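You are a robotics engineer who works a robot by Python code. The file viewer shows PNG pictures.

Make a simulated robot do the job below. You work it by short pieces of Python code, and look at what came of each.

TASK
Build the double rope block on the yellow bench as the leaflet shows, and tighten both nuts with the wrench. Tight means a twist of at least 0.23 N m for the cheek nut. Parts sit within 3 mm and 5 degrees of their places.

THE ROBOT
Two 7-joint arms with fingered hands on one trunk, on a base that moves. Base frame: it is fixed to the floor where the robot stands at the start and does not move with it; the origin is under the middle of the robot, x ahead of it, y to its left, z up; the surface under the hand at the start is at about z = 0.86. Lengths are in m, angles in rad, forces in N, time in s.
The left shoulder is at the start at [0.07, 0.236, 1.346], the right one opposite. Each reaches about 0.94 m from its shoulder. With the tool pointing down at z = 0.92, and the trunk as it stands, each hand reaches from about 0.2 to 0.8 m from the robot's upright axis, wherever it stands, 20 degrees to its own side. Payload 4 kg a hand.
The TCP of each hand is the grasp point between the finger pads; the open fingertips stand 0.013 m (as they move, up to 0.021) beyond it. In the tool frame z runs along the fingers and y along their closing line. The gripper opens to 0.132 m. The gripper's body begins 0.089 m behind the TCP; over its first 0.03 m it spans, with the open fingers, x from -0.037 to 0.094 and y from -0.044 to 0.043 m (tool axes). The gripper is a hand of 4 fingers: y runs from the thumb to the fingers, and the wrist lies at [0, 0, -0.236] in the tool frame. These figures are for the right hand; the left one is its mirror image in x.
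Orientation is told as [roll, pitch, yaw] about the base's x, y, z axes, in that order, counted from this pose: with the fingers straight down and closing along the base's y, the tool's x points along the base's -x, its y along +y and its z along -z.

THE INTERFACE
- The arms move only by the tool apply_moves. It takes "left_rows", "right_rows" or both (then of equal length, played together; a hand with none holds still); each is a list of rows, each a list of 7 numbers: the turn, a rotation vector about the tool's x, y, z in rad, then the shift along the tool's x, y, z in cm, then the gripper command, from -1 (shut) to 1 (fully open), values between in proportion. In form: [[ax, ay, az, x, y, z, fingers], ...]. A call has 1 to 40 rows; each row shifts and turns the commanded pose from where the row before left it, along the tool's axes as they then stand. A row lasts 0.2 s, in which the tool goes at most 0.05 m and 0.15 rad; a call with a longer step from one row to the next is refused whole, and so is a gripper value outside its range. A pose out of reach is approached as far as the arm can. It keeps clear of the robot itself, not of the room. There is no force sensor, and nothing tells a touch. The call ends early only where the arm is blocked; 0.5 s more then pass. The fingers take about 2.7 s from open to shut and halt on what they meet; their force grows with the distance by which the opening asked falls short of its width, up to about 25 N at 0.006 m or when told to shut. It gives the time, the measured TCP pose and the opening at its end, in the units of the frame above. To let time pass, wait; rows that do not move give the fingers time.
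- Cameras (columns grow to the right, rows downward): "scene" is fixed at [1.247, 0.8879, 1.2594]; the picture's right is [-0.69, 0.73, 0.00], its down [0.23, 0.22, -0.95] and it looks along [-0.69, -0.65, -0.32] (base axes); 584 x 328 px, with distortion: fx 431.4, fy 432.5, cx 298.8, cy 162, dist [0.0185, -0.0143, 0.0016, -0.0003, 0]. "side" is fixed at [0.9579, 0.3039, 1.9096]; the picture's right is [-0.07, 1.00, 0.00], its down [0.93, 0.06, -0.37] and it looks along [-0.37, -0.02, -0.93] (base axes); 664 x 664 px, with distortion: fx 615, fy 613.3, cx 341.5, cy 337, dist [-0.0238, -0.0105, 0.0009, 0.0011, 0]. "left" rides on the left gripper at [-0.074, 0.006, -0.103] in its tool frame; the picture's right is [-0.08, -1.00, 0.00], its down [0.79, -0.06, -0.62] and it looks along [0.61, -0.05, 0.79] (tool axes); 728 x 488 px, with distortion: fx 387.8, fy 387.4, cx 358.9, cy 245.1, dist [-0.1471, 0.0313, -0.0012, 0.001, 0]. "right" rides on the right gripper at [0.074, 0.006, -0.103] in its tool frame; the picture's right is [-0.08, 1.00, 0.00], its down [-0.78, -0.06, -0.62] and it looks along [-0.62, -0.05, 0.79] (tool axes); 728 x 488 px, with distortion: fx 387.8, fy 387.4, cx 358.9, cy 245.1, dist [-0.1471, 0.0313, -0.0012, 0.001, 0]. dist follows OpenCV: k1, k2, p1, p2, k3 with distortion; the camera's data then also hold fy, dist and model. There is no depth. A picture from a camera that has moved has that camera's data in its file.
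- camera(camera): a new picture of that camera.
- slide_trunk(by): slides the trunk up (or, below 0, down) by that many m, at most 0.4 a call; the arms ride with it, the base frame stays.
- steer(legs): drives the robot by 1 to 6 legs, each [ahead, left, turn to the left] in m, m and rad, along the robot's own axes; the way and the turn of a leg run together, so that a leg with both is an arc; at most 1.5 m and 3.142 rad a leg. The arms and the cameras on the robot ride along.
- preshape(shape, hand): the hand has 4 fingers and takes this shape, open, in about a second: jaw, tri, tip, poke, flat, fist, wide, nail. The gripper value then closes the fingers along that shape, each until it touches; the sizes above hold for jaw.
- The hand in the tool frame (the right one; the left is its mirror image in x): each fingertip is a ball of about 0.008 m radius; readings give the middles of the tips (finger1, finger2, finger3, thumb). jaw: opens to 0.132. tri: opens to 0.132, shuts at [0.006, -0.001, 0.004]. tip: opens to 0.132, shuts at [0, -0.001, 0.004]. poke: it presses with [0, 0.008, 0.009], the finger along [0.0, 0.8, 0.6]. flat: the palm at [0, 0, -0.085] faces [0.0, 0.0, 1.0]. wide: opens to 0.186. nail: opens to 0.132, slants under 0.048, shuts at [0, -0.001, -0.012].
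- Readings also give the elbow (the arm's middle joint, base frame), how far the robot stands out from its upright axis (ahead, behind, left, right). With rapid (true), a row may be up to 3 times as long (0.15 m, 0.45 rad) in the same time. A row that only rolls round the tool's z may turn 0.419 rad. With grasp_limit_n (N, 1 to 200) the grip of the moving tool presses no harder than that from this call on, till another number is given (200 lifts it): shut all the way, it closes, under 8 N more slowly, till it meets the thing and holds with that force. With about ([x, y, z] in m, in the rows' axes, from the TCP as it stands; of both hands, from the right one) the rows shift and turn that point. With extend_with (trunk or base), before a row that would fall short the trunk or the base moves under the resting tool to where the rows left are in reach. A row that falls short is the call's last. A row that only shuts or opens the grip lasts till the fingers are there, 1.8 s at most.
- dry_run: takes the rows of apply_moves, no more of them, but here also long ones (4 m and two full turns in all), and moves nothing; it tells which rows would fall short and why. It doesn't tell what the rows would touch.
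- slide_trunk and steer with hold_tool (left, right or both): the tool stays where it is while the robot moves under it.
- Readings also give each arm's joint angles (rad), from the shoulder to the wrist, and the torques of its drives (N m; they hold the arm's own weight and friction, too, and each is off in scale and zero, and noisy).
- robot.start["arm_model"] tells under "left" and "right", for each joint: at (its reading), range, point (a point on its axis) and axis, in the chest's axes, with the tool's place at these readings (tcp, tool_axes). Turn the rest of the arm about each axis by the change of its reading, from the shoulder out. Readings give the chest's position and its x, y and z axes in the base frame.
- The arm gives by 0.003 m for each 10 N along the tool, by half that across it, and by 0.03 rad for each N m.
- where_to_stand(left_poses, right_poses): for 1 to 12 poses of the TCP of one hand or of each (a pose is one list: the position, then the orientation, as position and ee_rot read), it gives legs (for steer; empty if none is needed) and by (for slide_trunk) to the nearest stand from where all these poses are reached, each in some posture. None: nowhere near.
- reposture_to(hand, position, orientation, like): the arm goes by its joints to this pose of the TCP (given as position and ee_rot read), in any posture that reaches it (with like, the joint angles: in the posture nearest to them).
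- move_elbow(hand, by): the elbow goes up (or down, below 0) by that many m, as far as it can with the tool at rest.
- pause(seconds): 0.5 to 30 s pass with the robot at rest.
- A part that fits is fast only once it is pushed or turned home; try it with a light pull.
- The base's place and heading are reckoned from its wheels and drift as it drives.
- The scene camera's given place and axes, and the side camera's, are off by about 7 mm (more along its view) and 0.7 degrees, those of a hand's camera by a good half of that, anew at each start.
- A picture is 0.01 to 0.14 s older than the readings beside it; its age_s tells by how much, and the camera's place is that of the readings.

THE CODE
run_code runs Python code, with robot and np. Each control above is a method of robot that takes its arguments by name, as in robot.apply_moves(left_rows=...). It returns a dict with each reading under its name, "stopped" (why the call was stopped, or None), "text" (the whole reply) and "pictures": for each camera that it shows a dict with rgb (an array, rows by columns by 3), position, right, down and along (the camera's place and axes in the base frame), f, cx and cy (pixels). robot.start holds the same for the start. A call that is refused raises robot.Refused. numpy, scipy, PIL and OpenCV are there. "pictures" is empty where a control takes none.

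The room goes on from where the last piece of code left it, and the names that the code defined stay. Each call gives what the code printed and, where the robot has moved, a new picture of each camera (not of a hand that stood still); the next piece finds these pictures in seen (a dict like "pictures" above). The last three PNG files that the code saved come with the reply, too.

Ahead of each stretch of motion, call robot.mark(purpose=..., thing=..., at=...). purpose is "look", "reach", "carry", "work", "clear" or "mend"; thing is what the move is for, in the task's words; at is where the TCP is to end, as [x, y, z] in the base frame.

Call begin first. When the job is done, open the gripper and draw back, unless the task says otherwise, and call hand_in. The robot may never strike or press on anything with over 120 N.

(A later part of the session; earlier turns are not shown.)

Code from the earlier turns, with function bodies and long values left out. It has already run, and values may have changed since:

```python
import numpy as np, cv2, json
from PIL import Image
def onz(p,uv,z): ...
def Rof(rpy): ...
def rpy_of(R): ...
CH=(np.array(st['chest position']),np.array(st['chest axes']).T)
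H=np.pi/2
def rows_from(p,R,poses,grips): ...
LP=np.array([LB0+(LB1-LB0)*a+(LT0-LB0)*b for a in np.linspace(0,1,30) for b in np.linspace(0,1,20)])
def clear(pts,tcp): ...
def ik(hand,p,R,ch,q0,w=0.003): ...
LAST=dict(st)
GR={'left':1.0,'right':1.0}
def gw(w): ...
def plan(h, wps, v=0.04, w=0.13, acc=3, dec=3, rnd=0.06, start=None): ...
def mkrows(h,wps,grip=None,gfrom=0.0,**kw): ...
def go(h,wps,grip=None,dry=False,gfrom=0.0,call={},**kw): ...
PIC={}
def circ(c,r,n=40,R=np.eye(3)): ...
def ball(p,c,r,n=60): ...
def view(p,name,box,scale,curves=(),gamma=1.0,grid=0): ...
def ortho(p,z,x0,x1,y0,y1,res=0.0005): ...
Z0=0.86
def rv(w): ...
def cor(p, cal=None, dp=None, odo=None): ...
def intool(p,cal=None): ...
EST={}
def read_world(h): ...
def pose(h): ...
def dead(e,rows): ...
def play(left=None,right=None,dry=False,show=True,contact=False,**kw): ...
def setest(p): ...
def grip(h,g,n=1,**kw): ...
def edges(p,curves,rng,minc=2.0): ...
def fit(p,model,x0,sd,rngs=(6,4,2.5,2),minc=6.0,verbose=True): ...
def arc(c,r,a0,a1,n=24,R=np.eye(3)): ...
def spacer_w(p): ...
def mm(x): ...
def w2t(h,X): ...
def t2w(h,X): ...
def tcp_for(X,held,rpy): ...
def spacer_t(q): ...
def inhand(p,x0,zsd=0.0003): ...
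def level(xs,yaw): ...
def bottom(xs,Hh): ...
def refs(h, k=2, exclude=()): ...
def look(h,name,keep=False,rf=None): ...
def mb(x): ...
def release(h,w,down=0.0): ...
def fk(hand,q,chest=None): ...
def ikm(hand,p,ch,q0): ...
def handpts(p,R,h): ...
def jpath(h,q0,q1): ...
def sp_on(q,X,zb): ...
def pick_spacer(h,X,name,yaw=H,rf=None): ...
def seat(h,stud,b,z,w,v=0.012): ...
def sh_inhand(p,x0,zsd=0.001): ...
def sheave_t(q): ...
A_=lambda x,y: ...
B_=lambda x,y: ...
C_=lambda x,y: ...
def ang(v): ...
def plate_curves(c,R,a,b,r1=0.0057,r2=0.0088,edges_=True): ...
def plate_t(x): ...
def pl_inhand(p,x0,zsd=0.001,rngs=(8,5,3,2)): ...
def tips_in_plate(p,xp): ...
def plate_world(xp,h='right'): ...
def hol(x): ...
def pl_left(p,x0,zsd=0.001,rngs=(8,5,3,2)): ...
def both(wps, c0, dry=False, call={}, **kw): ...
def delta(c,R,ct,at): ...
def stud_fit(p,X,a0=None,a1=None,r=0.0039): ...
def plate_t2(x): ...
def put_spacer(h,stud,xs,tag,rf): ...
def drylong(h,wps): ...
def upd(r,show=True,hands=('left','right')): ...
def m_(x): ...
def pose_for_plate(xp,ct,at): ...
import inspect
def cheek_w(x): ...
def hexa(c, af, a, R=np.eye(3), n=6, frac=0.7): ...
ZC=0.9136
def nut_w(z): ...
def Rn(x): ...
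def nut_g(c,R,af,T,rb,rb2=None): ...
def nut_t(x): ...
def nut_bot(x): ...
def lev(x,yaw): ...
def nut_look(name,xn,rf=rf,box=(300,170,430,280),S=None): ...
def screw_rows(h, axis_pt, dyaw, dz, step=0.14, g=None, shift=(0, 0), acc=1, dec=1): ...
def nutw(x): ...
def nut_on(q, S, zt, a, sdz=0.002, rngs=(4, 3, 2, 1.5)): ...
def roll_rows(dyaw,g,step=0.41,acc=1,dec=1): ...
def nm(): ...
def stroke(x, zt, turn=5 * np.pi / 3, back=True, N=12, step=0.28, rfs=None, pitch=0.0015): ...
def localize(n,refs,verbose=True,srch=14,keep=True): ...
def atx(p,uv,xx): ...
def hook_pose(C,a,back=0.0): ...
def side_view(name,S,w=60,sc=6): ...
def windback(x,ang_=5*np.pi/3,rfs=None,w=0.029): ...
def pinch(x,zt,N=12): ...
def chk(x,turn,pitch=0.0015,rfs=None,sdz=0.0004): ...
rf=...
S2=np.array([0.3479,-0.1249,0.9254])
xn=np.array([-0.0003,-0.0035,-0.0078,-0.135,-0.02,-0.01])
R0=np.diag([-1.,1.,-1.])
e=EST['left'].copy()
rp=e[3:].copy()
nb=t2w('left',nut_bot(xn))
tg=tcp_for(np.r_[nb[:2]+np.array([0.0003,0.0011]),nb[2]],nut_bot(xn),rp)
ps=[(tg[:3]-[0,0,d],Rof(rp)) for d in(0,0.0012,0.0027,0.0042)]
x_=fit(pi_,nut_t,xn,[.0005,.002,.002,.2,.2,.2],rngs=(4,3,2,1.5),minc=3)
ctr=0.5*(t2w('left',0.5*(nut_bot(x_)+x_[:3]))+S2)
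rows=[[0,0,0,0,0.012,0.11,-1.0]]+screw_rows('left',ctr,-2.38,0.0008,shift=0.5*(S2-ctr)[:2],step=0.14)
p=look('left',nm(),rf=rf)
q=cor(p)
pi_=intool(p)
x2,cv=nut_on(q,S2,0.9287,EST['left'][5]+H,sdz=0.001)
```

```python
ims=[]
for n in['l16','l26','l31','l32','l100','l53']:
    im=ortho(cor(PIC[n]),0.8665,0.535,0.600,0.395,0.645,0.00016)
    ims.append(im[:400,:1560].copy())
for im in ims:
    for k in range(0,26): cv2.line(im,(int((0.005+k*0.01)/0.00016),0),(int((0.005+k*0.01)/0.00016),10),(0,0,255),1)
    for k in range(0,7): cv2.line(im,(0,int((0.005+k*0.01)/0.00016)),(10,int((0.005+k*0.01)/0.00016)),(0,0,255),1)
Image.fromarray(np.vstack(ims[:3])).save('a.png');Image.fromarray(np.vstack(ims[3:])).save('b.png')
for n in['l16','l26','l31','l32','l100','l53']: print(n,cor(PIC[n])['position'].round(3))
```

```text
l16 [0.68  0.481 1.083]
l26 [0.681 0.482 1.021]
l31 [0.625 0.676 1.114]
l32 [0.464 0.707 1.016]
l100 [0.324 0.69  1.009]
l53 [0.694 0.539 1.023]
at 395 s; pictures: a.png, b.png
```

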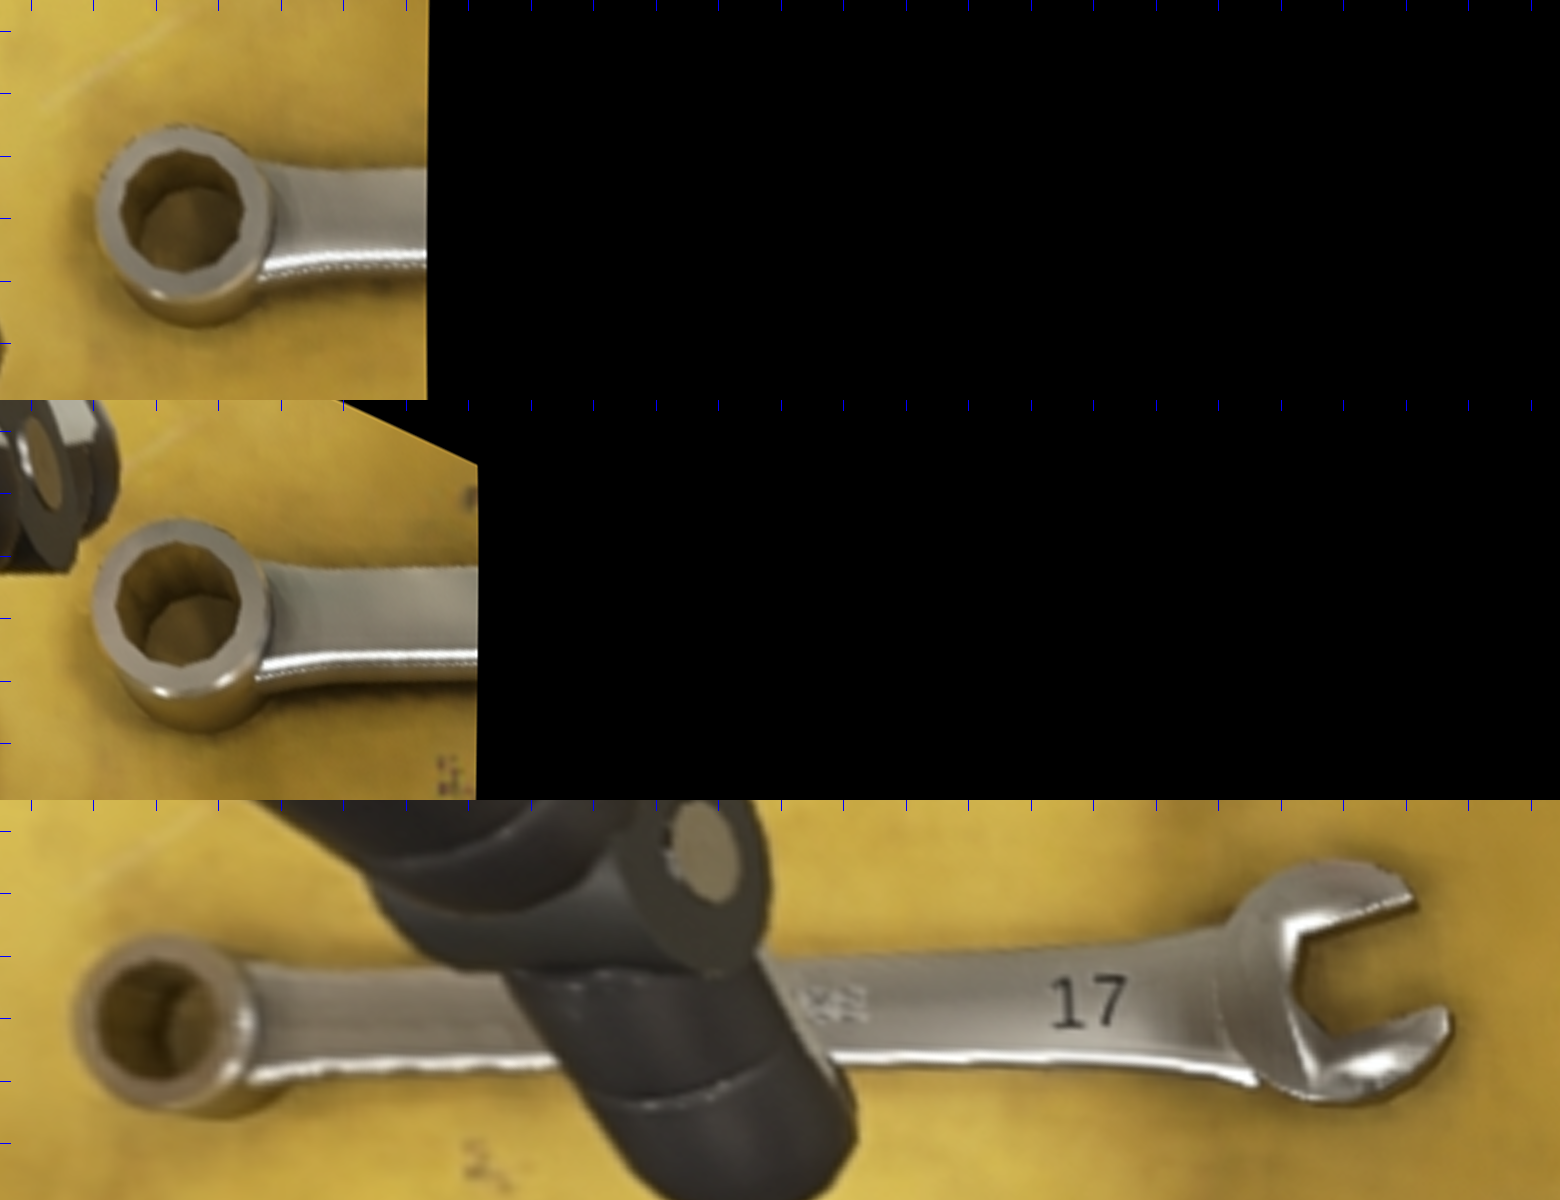

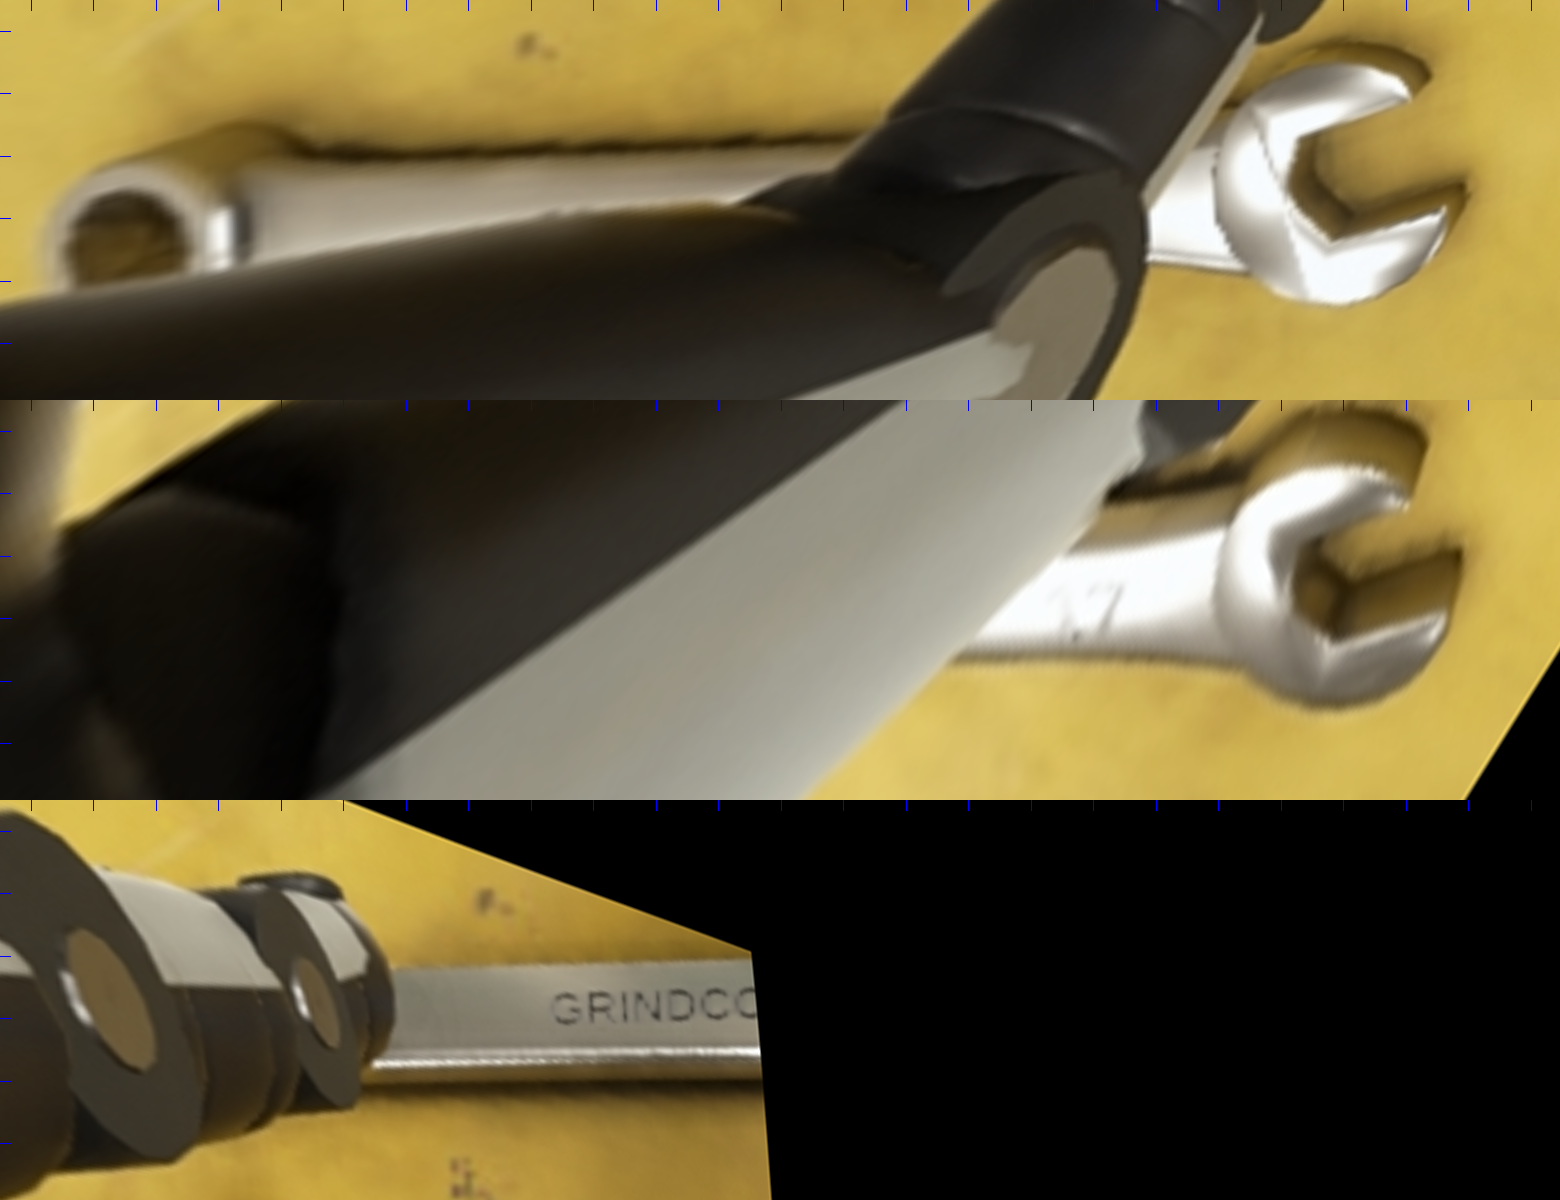

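```python
def ring_w(x): return [circ(np.array(x[:3]),x[3],36)]
obs=[]
for n,uv in(('l16',(183,211)),('l26',(178,203+0)),('l31',(157,221)),('l32',(128,243))):
    qq_=cor(PIC[n]);X=np.array([0.535+uv[1]*0.00016,0.395+uv[0]*0.00016,0.8665]);d=X-qq_['position'];obs.append((qq_['position'],d/np.linalg.norm(d)))
A_m=sum(np.eye(3)-np.outer(d,d) for o,d in obs);b_m=sum((np.eye(3)-np.outer(d,d))@o for o,d in obs);RC=np.linalg.solve(A_m,b_m);print('ring top centre',RC)
obs=[]
for n,uv in(('l31',(1088,202)),('l100',(1090,208))):
    qq_=cor(PIC[n]);X=np.array([0.535+uv[1]*0.00016,0.395+uv[0]*0.00016,0.8665]);d=X-qq_['position'];obs.append((qq_['position'],d/np.linalg.norm(d)))
A_m=sum(np.eye(3)-np.outer(d,d) for o,d in obs);b_m=sum((np.eye(3)-np.outer(d,d))@o for o,d in obs);print('17 mark',np.linalg.solve(A_m,b_m))
ps_=cor(PIC['s5'])
for uv in((487,330),(261,313),(442,321),(487,240)): print(uv,np.ravel(onz(ps_,np.array([uv],float),Z0+0.002)).round(4))
im=np.hstack([ortho(cor(PIC[n]),Z0+0.002,0.40,0.64,0.40,0.66,0.0004)[:600,:650] for n in('s5','l31','l32')])
for k in range(0,25,2): cv2.putText(im,'%.2f'%(0.40+k*0.01),(0,int(k*25)+4),0,0.4,(0,0,255),1)
for j in range(3):
    for k in range(0,26,2): cv2.line(im,(j*650+k*25,0),(j*650+k*25,10),(0,0,255),1);cv2.putText(im,'%.2f'%(0.40+k*0.01),(j*650+k*25-12,22),0,0.35,(0,0,255),1)
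Image.fromarray(im).save('a.png')
```

```text
ring top centre [0.5709 0.4251 0.8712]
17 mark [0.5675 0.5696 0.867 ]
(487, 330) [0.5155 0.542  0.8624]
(261, 313) [0.5099 0.1222 0.8624]
(442, 321) [0.5032 0.459  0.8624]
(487, 240) [0.3244 0.5452 0.8624]
at 395 s; pictures: a.png
```

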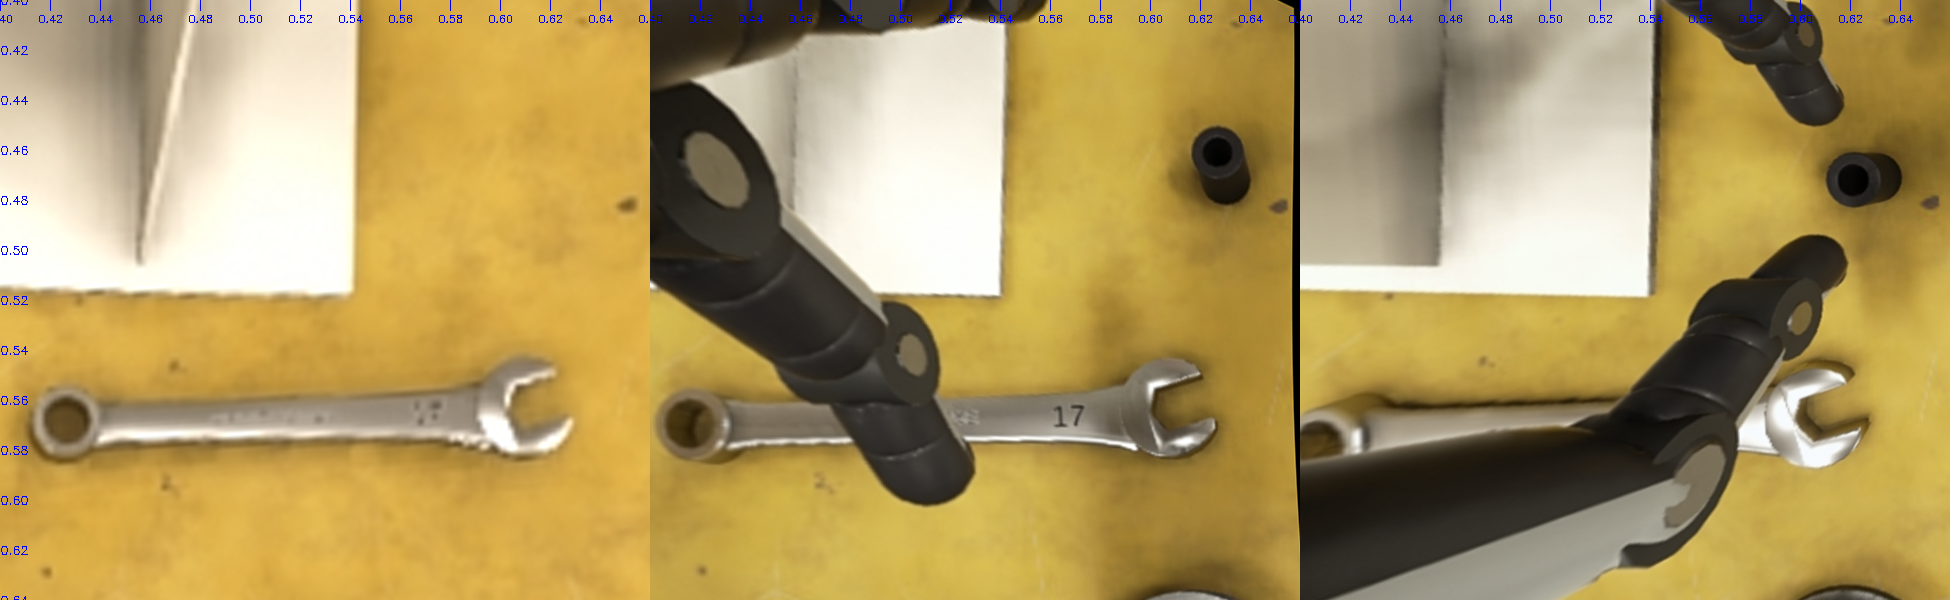

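```python
robot.mark(purpose='clear',thing='second cheek nut',at=[0.36,-0.12,0.96])
play(left=[[0,0,0,0,0,-0.12,-1.0],[0]*6+[gw(0.03)]],show=False)
EST['left']=read_world('left');e=EST['left'].copy()
go('left',[np.r_[e[:2],0.95,-0.05,0,e[5]]],v=0.012,acc=1,dec=0,call=dict(show=False))
upd(robot.preshape(shape='nail',hand='right'),hands=('left','right'));GR['right']=1.0
p=look('left',nm(),rf=rf);q=cor(p)
x,cv=nut_on(q,S2,0.9283,2.79,sdz=0.001)
view(q,'a.png',(300,130,440,250),7,gamma=0.6,curves=cv)
aW=H+0.024;WG=np.array([0.5686,0.522,0.8675])
wW=[np.r_[0.43,-0.11,0.975,0,0,1.4],np.r_[0.665,-0.04,0.98,0,0,H],np.r_[0.66,0.42,0.94,0.05,0,aW],np.r_[WG[0],WG[1],0.92,0.09,0,aW],np.r_[WG[0],WG[1],0.90,0.09,0,aW]]
L=mkrows('left',wW,v=0.04,rnd=0.08,grip=gw(0.028))
yR=x[3]-H+2*np.pi/3;print(yR)
Rr=mkrows('right',[np.r_[0.39,-0.29,0.99,0,0,2.2],np.r_[x[0],x[1],0.97,0,0,yR],np.r_[x[0],x[1],0.942,0,0,yR]],v=0.02,w=0.12,rnd=0.03,grip=gw(0.028))
Rr=[[0]*6+[1.0]]*5+Rr
print(len(L),len(Rr));play(left=L,right=Rr,dry=True)
w0,out=plan('left',wW+[np.r_[WG[0],WG[1],0.858,0.09,0,aW]],v=0.04,rnd=0.08);qq=np.array(LAST['left_joint angles']);mins=[]
for o in out:
    qq,err,pts,pp=ik('left',o[:3],Rof(o[3:]),CH,qq);hp=handpts(o[:3],Rof(o[3:]),'left')
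    mins.append((clear(pts,pp),np.linalg.norm(hp[:,None]-LP,axis=2).min(),err))
print(np.array(mins).round(3)[-12:],qq.round(2))
```

```text
left [0.3437, -0.1245, 0.9486] [-0.046, -0.001, 1.221] gap 0.0295 q [1.696, -0.22, -1.925, 1.801, -1.19, -0.012, 0.421] clr 0.181
right [0.3985, -0.3326, 1.001] [0.006, -0.003, 1.573] gap 0.1314 q [1.824, 0.977, -1.986, 2.019, -1.328, 0.038, -0.888] clr 0.41
t 399.1 chest z 1.3422
l107 dp [-0.3 -0.1 -1.2 -1.   1.4  0.4] +- [0.2 0.2 0.1 0.8 0.5 0.3] res 0.29 TCP [ 0.345  -0.1248  0.9488 -0.0451  0.0016  1.2246]
fit [ 0.348  -0.125   0.9289  2.8201] +- [0.0001 0.0001 0.0003 0.0217] n 45 res px 0.34
3.34369655758935
27 24
27 every row is in reach
left fingertips at the last pose, as now bent (base frame): [[0.471, 0.542, 0.92], [0.549, 0.52, 0.914], [0.47, 0.496, 0.923], [0.597, 0.521, 0.911]]
right fingertips at the last pose, as now bent (base frame): [[0.39, -0.219, 0.953], [0.361, -0.192, 0.935], [0.345, -0.228, 0.953], [0.334, -0.06, 0.935]]
[[0.151 0.153 0.   ]
 [0.151 0.153 0.   ]
 [0.15  0.153 0.   ]
 [0.149 0.153 0.   ]
 [0.143 0.149 0.   ]
 [0.13  0.139 0.   ]
 [0.111 0.123 0.   ]
 [0.087 0.103 0.   ]
 [0.062 0.086 0.   ]
 [0.058 0.097 0.   ]
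 [0.058 0.107 0.   ]
 [0.053 0.112 0.   ]] [ 1.9   1.43 -2.55  1.61 -0.99  0.07 -1.05]
at 399 s; pictures: scene, right, left, side, a.png
```

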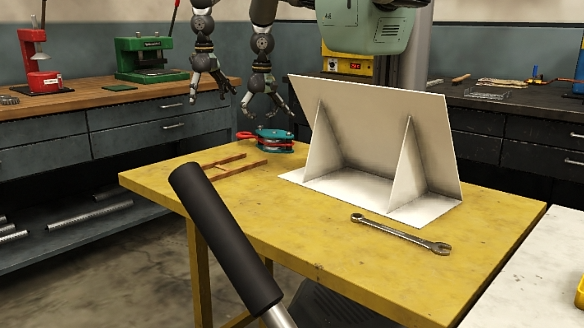

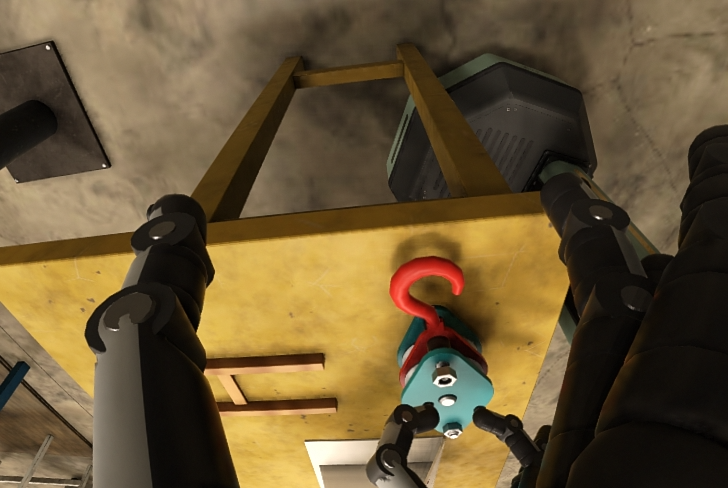

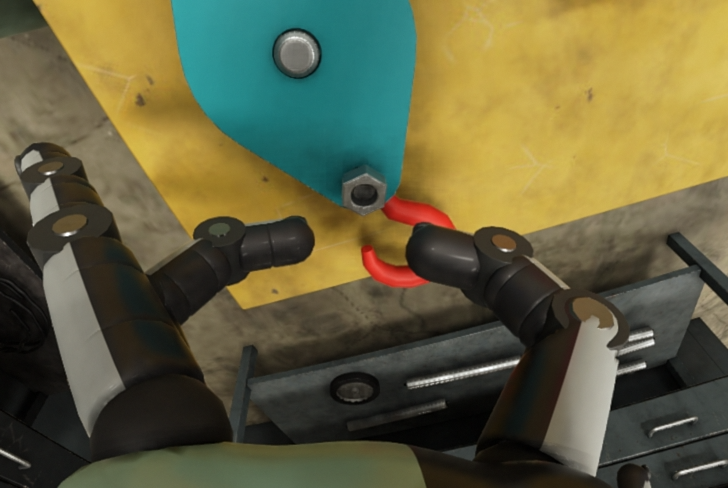

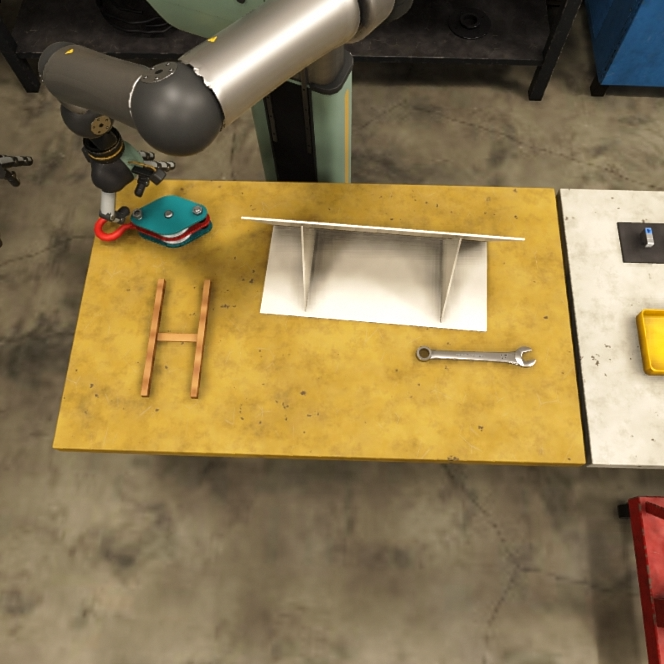

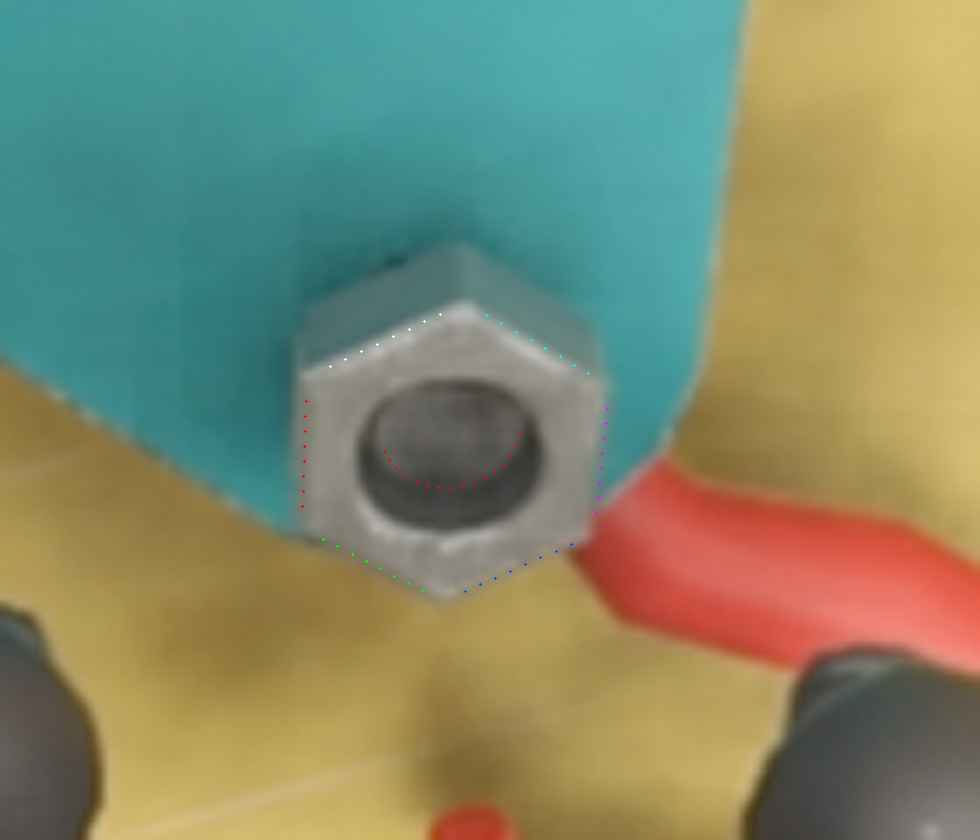

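```python
robot.mark(purpose='reach',thing='wrench (left hand) and second cheek nut (right hand)',at=[0.348,-0.125,0.915])
play(left=L,right=Rr)
CR=[36]
def nr():
    CR[0]+=1;return 'r%d'%CR[0]
rfR=['l34','l6','r1','r4','l103','l107']
p=look('right',nr(),rf=rfR);q=cor(p)
x,cv=nut_on(q,S2,0.9285,2.82,sdz=0.001);print(w2t('right',x[:3]),LAST['right_fingertips'])
ft=np.array(LAST['right_fingertips'])
view(q,'a.png',(240,130,490,300),4.5,gamma=0.6,curves=cv+[ball(q,t2w('right',ft[1]),0.0078),ball(q,t2w('right',ft[3]),0.0092)])
pw=look('left',nm(),rf=['l16','l26','l31','l32','l53','l100']);PW=pw['name']
```

```text
left [0.5703, 0.5212, 0.9018] [0.086, 0.002, 1.589] gap 0.0284 q [1.847, 1.548, -2.251, 1.696, -1.239, -0.003, -1.079] clr 0.056
right [0.3482, -0.1242, 0.9441] [0.003, -0.006, -2.945] gap 0.0275 q [1.721, 0.483, -2.058, 2.3, -1.173, -0.169, -1.923] clr 0.203
t 405.6 chest z 1.3384
 read-plan [ 1.1  0.6  1.8 -4.   2.  -3.2]
 read-plan [ 1.3  1.5  2.1  3.  -6.  -2.9]
r37 dp [-0.5 -0.3 -1.  -1.  -0.6 -0.3] +- [0.2 0.2 0.2 0.8 0.9 0.6] res 0.47 TCP [ 0.3483 -0.1247  0.9431  0.0046 -0.006  -2.9416]
fit [ 0.3478 -0.1251  0.9291  2.7896] +- [0.0001 0.     0.0002 0.0211] n 59 res px 0.33
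[-0.0005  0.0002  0.0139] [[0.0229, 0.1009, -0.0104], [0.0003, 0.0223, -0.0108], [-0.023, 0.1019, -0.0094], [0.0, -0.0241, -0.0119]]
l108 dp [ 0.3  0.6 -0.6 -0.9  0.5  0.9] +- [0.1 0.  0.1 0.2 0.3 0.2] res 0.43 TCP [0.5699 0.5232 0.9015 0.0861 0.0025 1.5922]
at 406 s; pictures: scene, right, left, side, a.png
```

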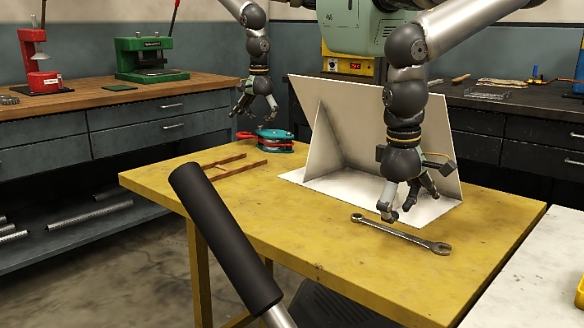

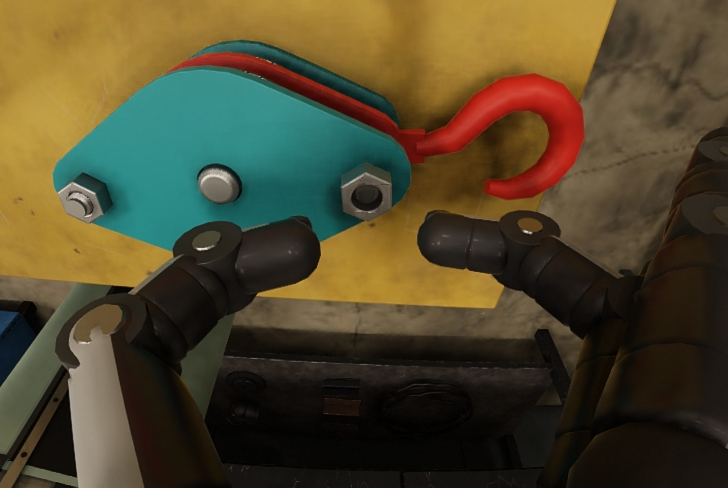

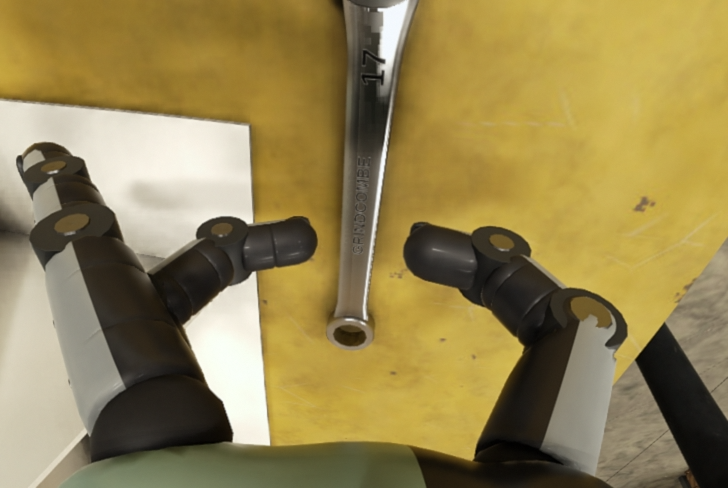

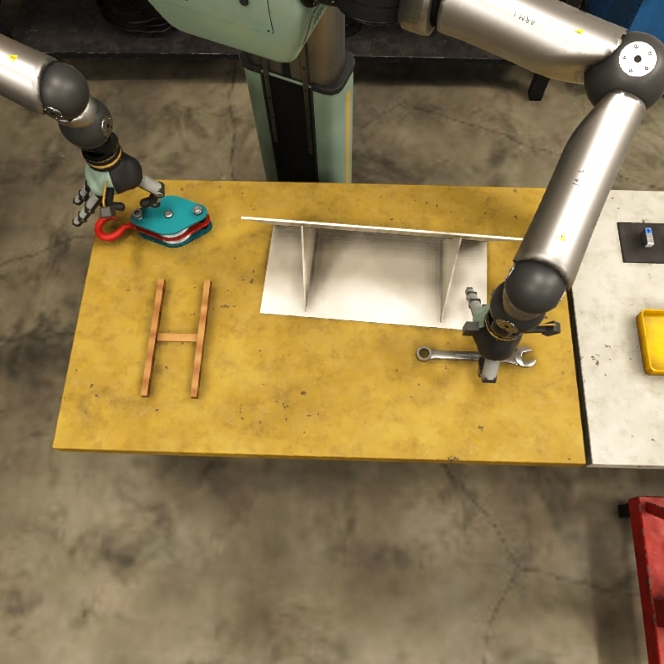

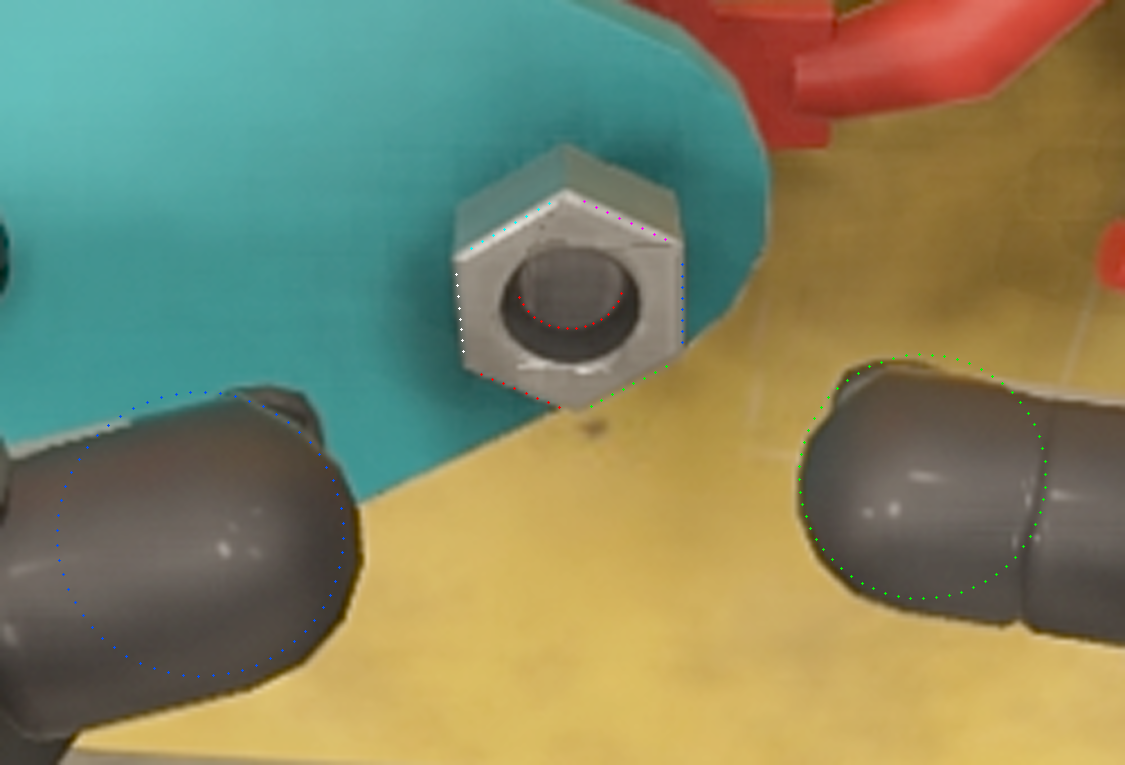

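```python
def nlook(h,x,turn,sdz=0.0005,pitch=0.0015):
    p=look(h,nr() if h=='right' else nm(),rf=rfR if h=='right' else rf);q=cor(p);S=np.r_[x[:2],0.9254]
    y,cv=nut_on(q,S,max(0.9213,x[2]-pitch*turn/2/np.pi),x[3]-turn,sdz=sdz);b=w2t(h,y[:3]);lag=(y[3]-EST[h][5]+H+np.pi/6)%(np.pi/3)-np.pi/6
    ft=np.array(LAST[h+'_fingertips']);g=ft[1,1]-ft[3,1]-0.017
    print('pinch',round(g,4),'in hand',b,'lag',round(lag,3),'q7',LAST[h+'_joint angles'][6],'tq',LAST[h+'_joint torques'][6],'outer',ft[0,1:],ft[2,1:])
    ok=abs(g-0.0125)<0.0042 and np.linalg.norm(b[:2])<0.003 and abs(lag)<0.13
    return ok,y,view(q,None,(280,170,460,310),4,gamma=0.65,curves=cv)
def pinch2(h,x,zt,N=8):
    e=EST[h].copy();da=(x[3]-e[5]+H+np.pi/6)%(np.pi/3)-np.pi/6
    d=np.r_[0.55*(x[:2]-e[:2]),0.8*(zt-e[2])];dt=Rof(e[3:]).T@d*100
    play(**{h:[[0,0,float(np.clip(-0.6*da,-0.1,0.1)),*map(float,dt),GR[h]]]+[[0]*6+[-1.0]]*2},show=False,grasp_limit_n=N)
def back2(h,ang_,w=0.028):
    play(**{h:[[0]*6+[gw(w)]]+roll_rows(ang_,gw(w))},show=False)
robot.mark(purpose='work',thing='second cheek nut',at=[0.348,-0.125,0.915])
e=EST['right'].copy();x[2]=0.9288;x[3]=2.80
go('right',[np.r_[e[:2]+0.7*(x[:2]-e[:2]),0.9180,0,0,e[5]-0.02]],v=0.01,acc=1,dec=2,call=dict(show=False))
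_,x,im=nlook('right',x,0);ims=[im]
pinch2('right',x,x[2]-0.0118)
turn=(EST['right'][5]-1.08)%(2*np.pi);print(turn)
play(right=roll_rows(-turn,-1.0,step=0.2),show=False)
ok,x,im=nlook('right',x,turn);ims.append(im)
Image.fromarray(np.hstack(ims)).save('a.png');print(ok,EST['right'])
```

```text
r38 dp [-0.1  0.5  0.1 -0.4 -0.7  1.7] +- [0.3 0.3 0.2 0.9 1.2 0.9] res 0.81 TCP [ 0.3479 -0.1247  0.9169 -0.0013  0.0015 -2.9589]
fit [ 0.3476 -0.1249  0.9291  2.8272] +- [0.0001 0.     0.0001 0.0206] n 49 res px 0.24
pinch 0.0294 in hand [-0.0002  0.0001 -0.0122] lag 0.026 q7 -1.951 tq -0.27 outer [ 0.1009 -0.0104] [ 0.1019 -0.0094]
2.259634014818431
r39 dp [-0.5 -0.1 -1.2  0.8 -0.1 -0.8] +- [0.  0.  0.  0.1 0.1 0.1] res 0.39 TCP [ 0.3475 -0.1244  0.9168 -0.0048 -0.001   1.0793]
fit [ 0.3479 -0.1249  0.9276  0.5825] +- [0.0001 0.0001 0.0001 0.0228] n 36 res px 0.16
pinch 0.0121 in hand [ 0.0003 -0.0006 -0.0108] lag 0.027 q7 0.286 tq -0.2 outer [0.0792 0.0032] [0.0791 0.0031]
True [ 0.3475 -0.1244  0.9168 -0.0048 -0.001   1.0793]
at 412 s; pictures: scene, right, side, a.png
```

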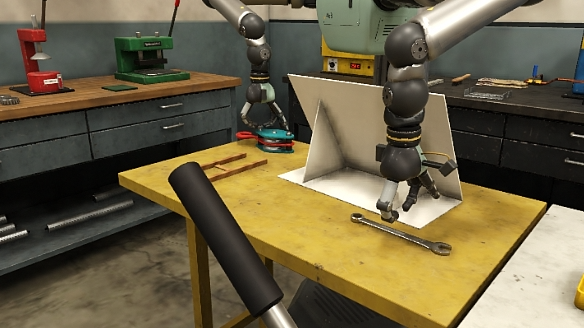

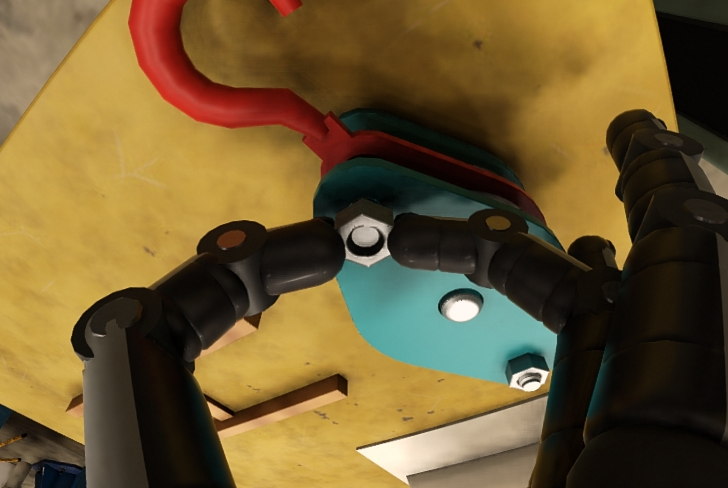

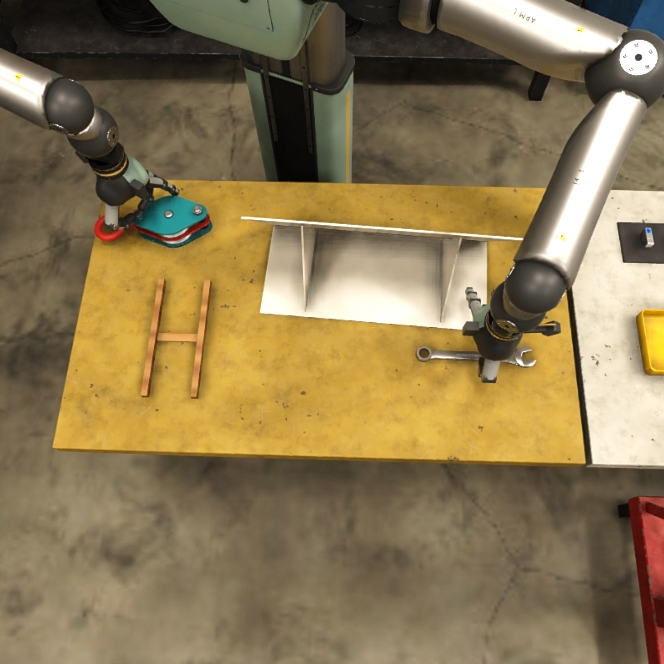

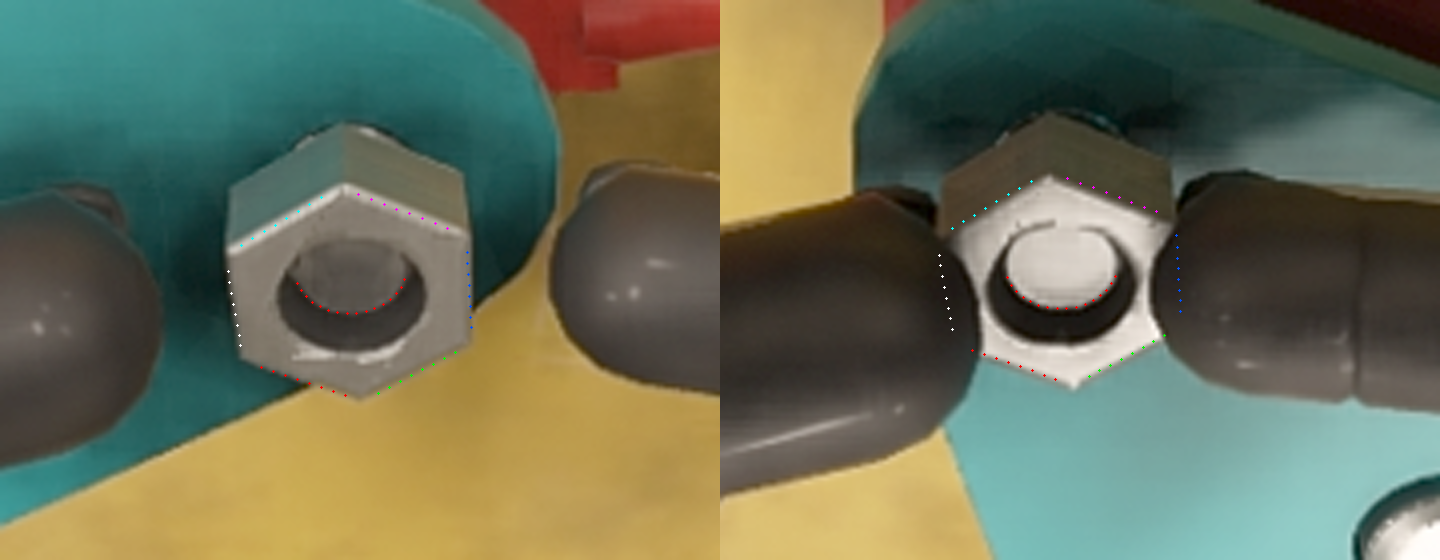

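```python
def cycle(h,x,y_end=1.16,N=7,step=0.23,maxturn=9):
    e=EST[h];da=(x[3]-e[5]+H+np.pi/6)%(np.pi/3)-np.pi/6
    back2(h,np.pi+0.5*da)
    _,x1,im0=nlook(h,x,0);x1[2]=0.5*(x[2]+x1[2]);x1[3]=0.5*(x[3]+x1[3])
    pinch2(h,x1,max(0.9112,x1[2]-0.0120),N=N)
    turn=min(maxturn,(EST[h][5]-y_end)%(2*np.pi))
    play(**{h:roll_rows(-turn,-1.0,step=step)},show=False)
    ok,x2,im=nlook(h,x1,turn)
    return ok,x2,im,turn
ims=[];TOT=0
for i in range(4):
    ok,x,im,tn=cycle('right',x);ims.append(im);TOT+=tn;print('--',i,ok,x,tn)
    if not ok: break
ims+=[ims[0]*0]*(4-len(ims))
Image.fromarray(np.vstack([np.hstack(ims[:2]),np.hstack(ims[2:])])).save('a.png')
```

```text
r40 dp [-0.1 -0.1 -0.3  0.4  3.5 -0.6] +- [0.2 0.1 0.1 0.7 0.8 0.4] res 0.5 TCP [ 0.3481 -0.1243  0.9176  0.0007  0.0064 -2.0437]
fit [ 0.3481 -0.1251  0.9285  0.5678] +- [0.     0.0001 0.0001 0.0183] n 50 res px 0.25
pinch 0.0279 in hand [-0.0006  0.0004 -0.0109] lag -0.006 q7 -2.852 tq -0.26 outer [ 0.0982 -0.009 ] [ 0.1022 -0.0112]
r41 dp [ 0.3  0.1 -0.2 -0.1  0.2  1. ] +- [0.1 0.1 0.1 0.2 0.2 0.2] res 0.37 TCP [ 0.348  -0.1251  0.9155  0.0004 -0.0013  1.1567]
fit [ 0.3479 -0.1247  0.9268 -2.4747] +- [0.0001 0.0001 0.0001 0.0255] n 41 res px 0.24
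pinch 0.0133 in hand [-0.0003  0.0002 -0.0113] lag 0.034 q7 0.199 tq -0.2 outer [0.0778 0.0045] [0.0776 0.0038]
-- 0 True [ 0.3479 -0.1247  0.9268 -2.4747] 3.077541705961914
r42 dp [-0.9  1.  -0.8 -0.7  1.3  0.1] +- [0.2 0.1 0.1 0.8 0.8 0.4] res 0.47 TCP [ 0.3482 -0.1252  0.9159  0.0007  0.006  -1.9636]
fit [ 0.348  -0.1251  0.9278 -2.4452] +- [0.     0.0001 0.0001 0.0166] n 51 res px 0.2
pinch 0.0285 in hand [ 0.0001 -0.0002 -0.0119] lag 0.042 q7 -2.934 tq -0.2 outer [ 0.102 -0.012] [ 0.1021 -0.0116]
r43 dp [-0.4  0.1 -0.9  0.   0.3  3.3] +- [0.1 0.1 0.1 0.2 0.2 0.2] res 0.37 TCP [ 0.3473 -0.1252  0.9154 -0.0006 -0.0003  1.1555]
fit [ 0.3479 -0.1248  0.9261 -5.6209] +- [0.0001 0.0001 0.0001 0.0233] n 43 res px 0.16
pinch 0.0135 in hand [-0.0007 -0.0004 -0.0107] lag 0.03 q7 0.208 tq -0.18 outer [0.0778 0.0034] [0.0775 0.0033]
-- 1 True [ 0.3479 -0.1248  0.9261 -5.6209] 3.1754953162141284
r44 dp [-0.5  0.9 -0.7  1.1  1.5  0.6] +- [0.2 0.1 0.1 0.8 0.8 0.4] res 0.43 TCP [ 0.3487 -0.1259  0.9148  0.0032  0.0043 -1.9708]
fit [ 0.3481 -0.1251  0.9262 -5.6003] +- [0.     0.0001 0.0001 0.0177] n 46 res px 0.23
pinch 0.0287 in hand [ 0.0005 -0.0008 -0.0114] lag 0.036 q7 -2.927 tq -0.23 outer [ 0.1014 -0.0111] [ 0.1006 -0.0102]
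r45 dp [ 0.1  0.2 -0.9  0.5 -0.1  0.4] +- [0.1 0.  0.1 0.2 0.2 0.2] res 0.35 TCP [ 0.3473 -0.125   0.9144 -0.0004 -0.0032  1.1623]
fit [ 0.3479 -0.1247  0.9254 -8.7486] +- [0.     0.0001 0.0001 0.0255] n 50 res px 0.22
pinch 0.0125 in hand [-0.0004 -0.0004 -0.0109] lag 0.037 q7 0.199 tq -0.26 outer [0.0774 0.004 ] [0.078  0.0035]
-- 2 True [ 0.3479 -0.1247  0.9254 -8.7486] 3.167295544680787
r46 dp [-0.7 -0.   0.4 -0.6  2.9  0. ] +- [0.2 0.1 0.1 0.8 0.9 0.4] res 0.59 TCP [ 0.3473 -0.125   0.9151 -0.0006  0.0012 -1.9604]
fit [ 0.348  -0.1252  0.9253 -8.7326] +- [0.0001 0.0001 0.0001 0.0192] n 47 res px 0.27
pinch 0.0291 in hand [ 0.0001  0.0008 -0.0102] lag 0.035 q7 -2.929 tq -0.29 outer [ 0.1011 -0.0104] [ 0.102 -0.013]
r47 dp [-0.4  0.1 -0.8 -0.8  0.1  2. ] +- [0.1 0.1 0.1 0.2 0.2 0.2] res 0.38 TCP [ 0.3474 -0.1249  0.9132 -0.0026 -0.003   1.156 ]
fit [  0.3479  -0.1247   0.9246 -11.8819] +- [0.     0.0001 0.0001 0.0225] n 53 res px 0.21
pinch 0.0127 in hand [-0.0003 -0.0004 -0.0115] lag 0.052 q7 0.202 tq -0.13 outer [0.0783 0.0036] [0.0776 0.0035]
-- 3 True [  0.3479  -0.1247   0.9246 -11.8819] 3.177566660692377
at 447 s; pictures: scene, right, side, a.png
```

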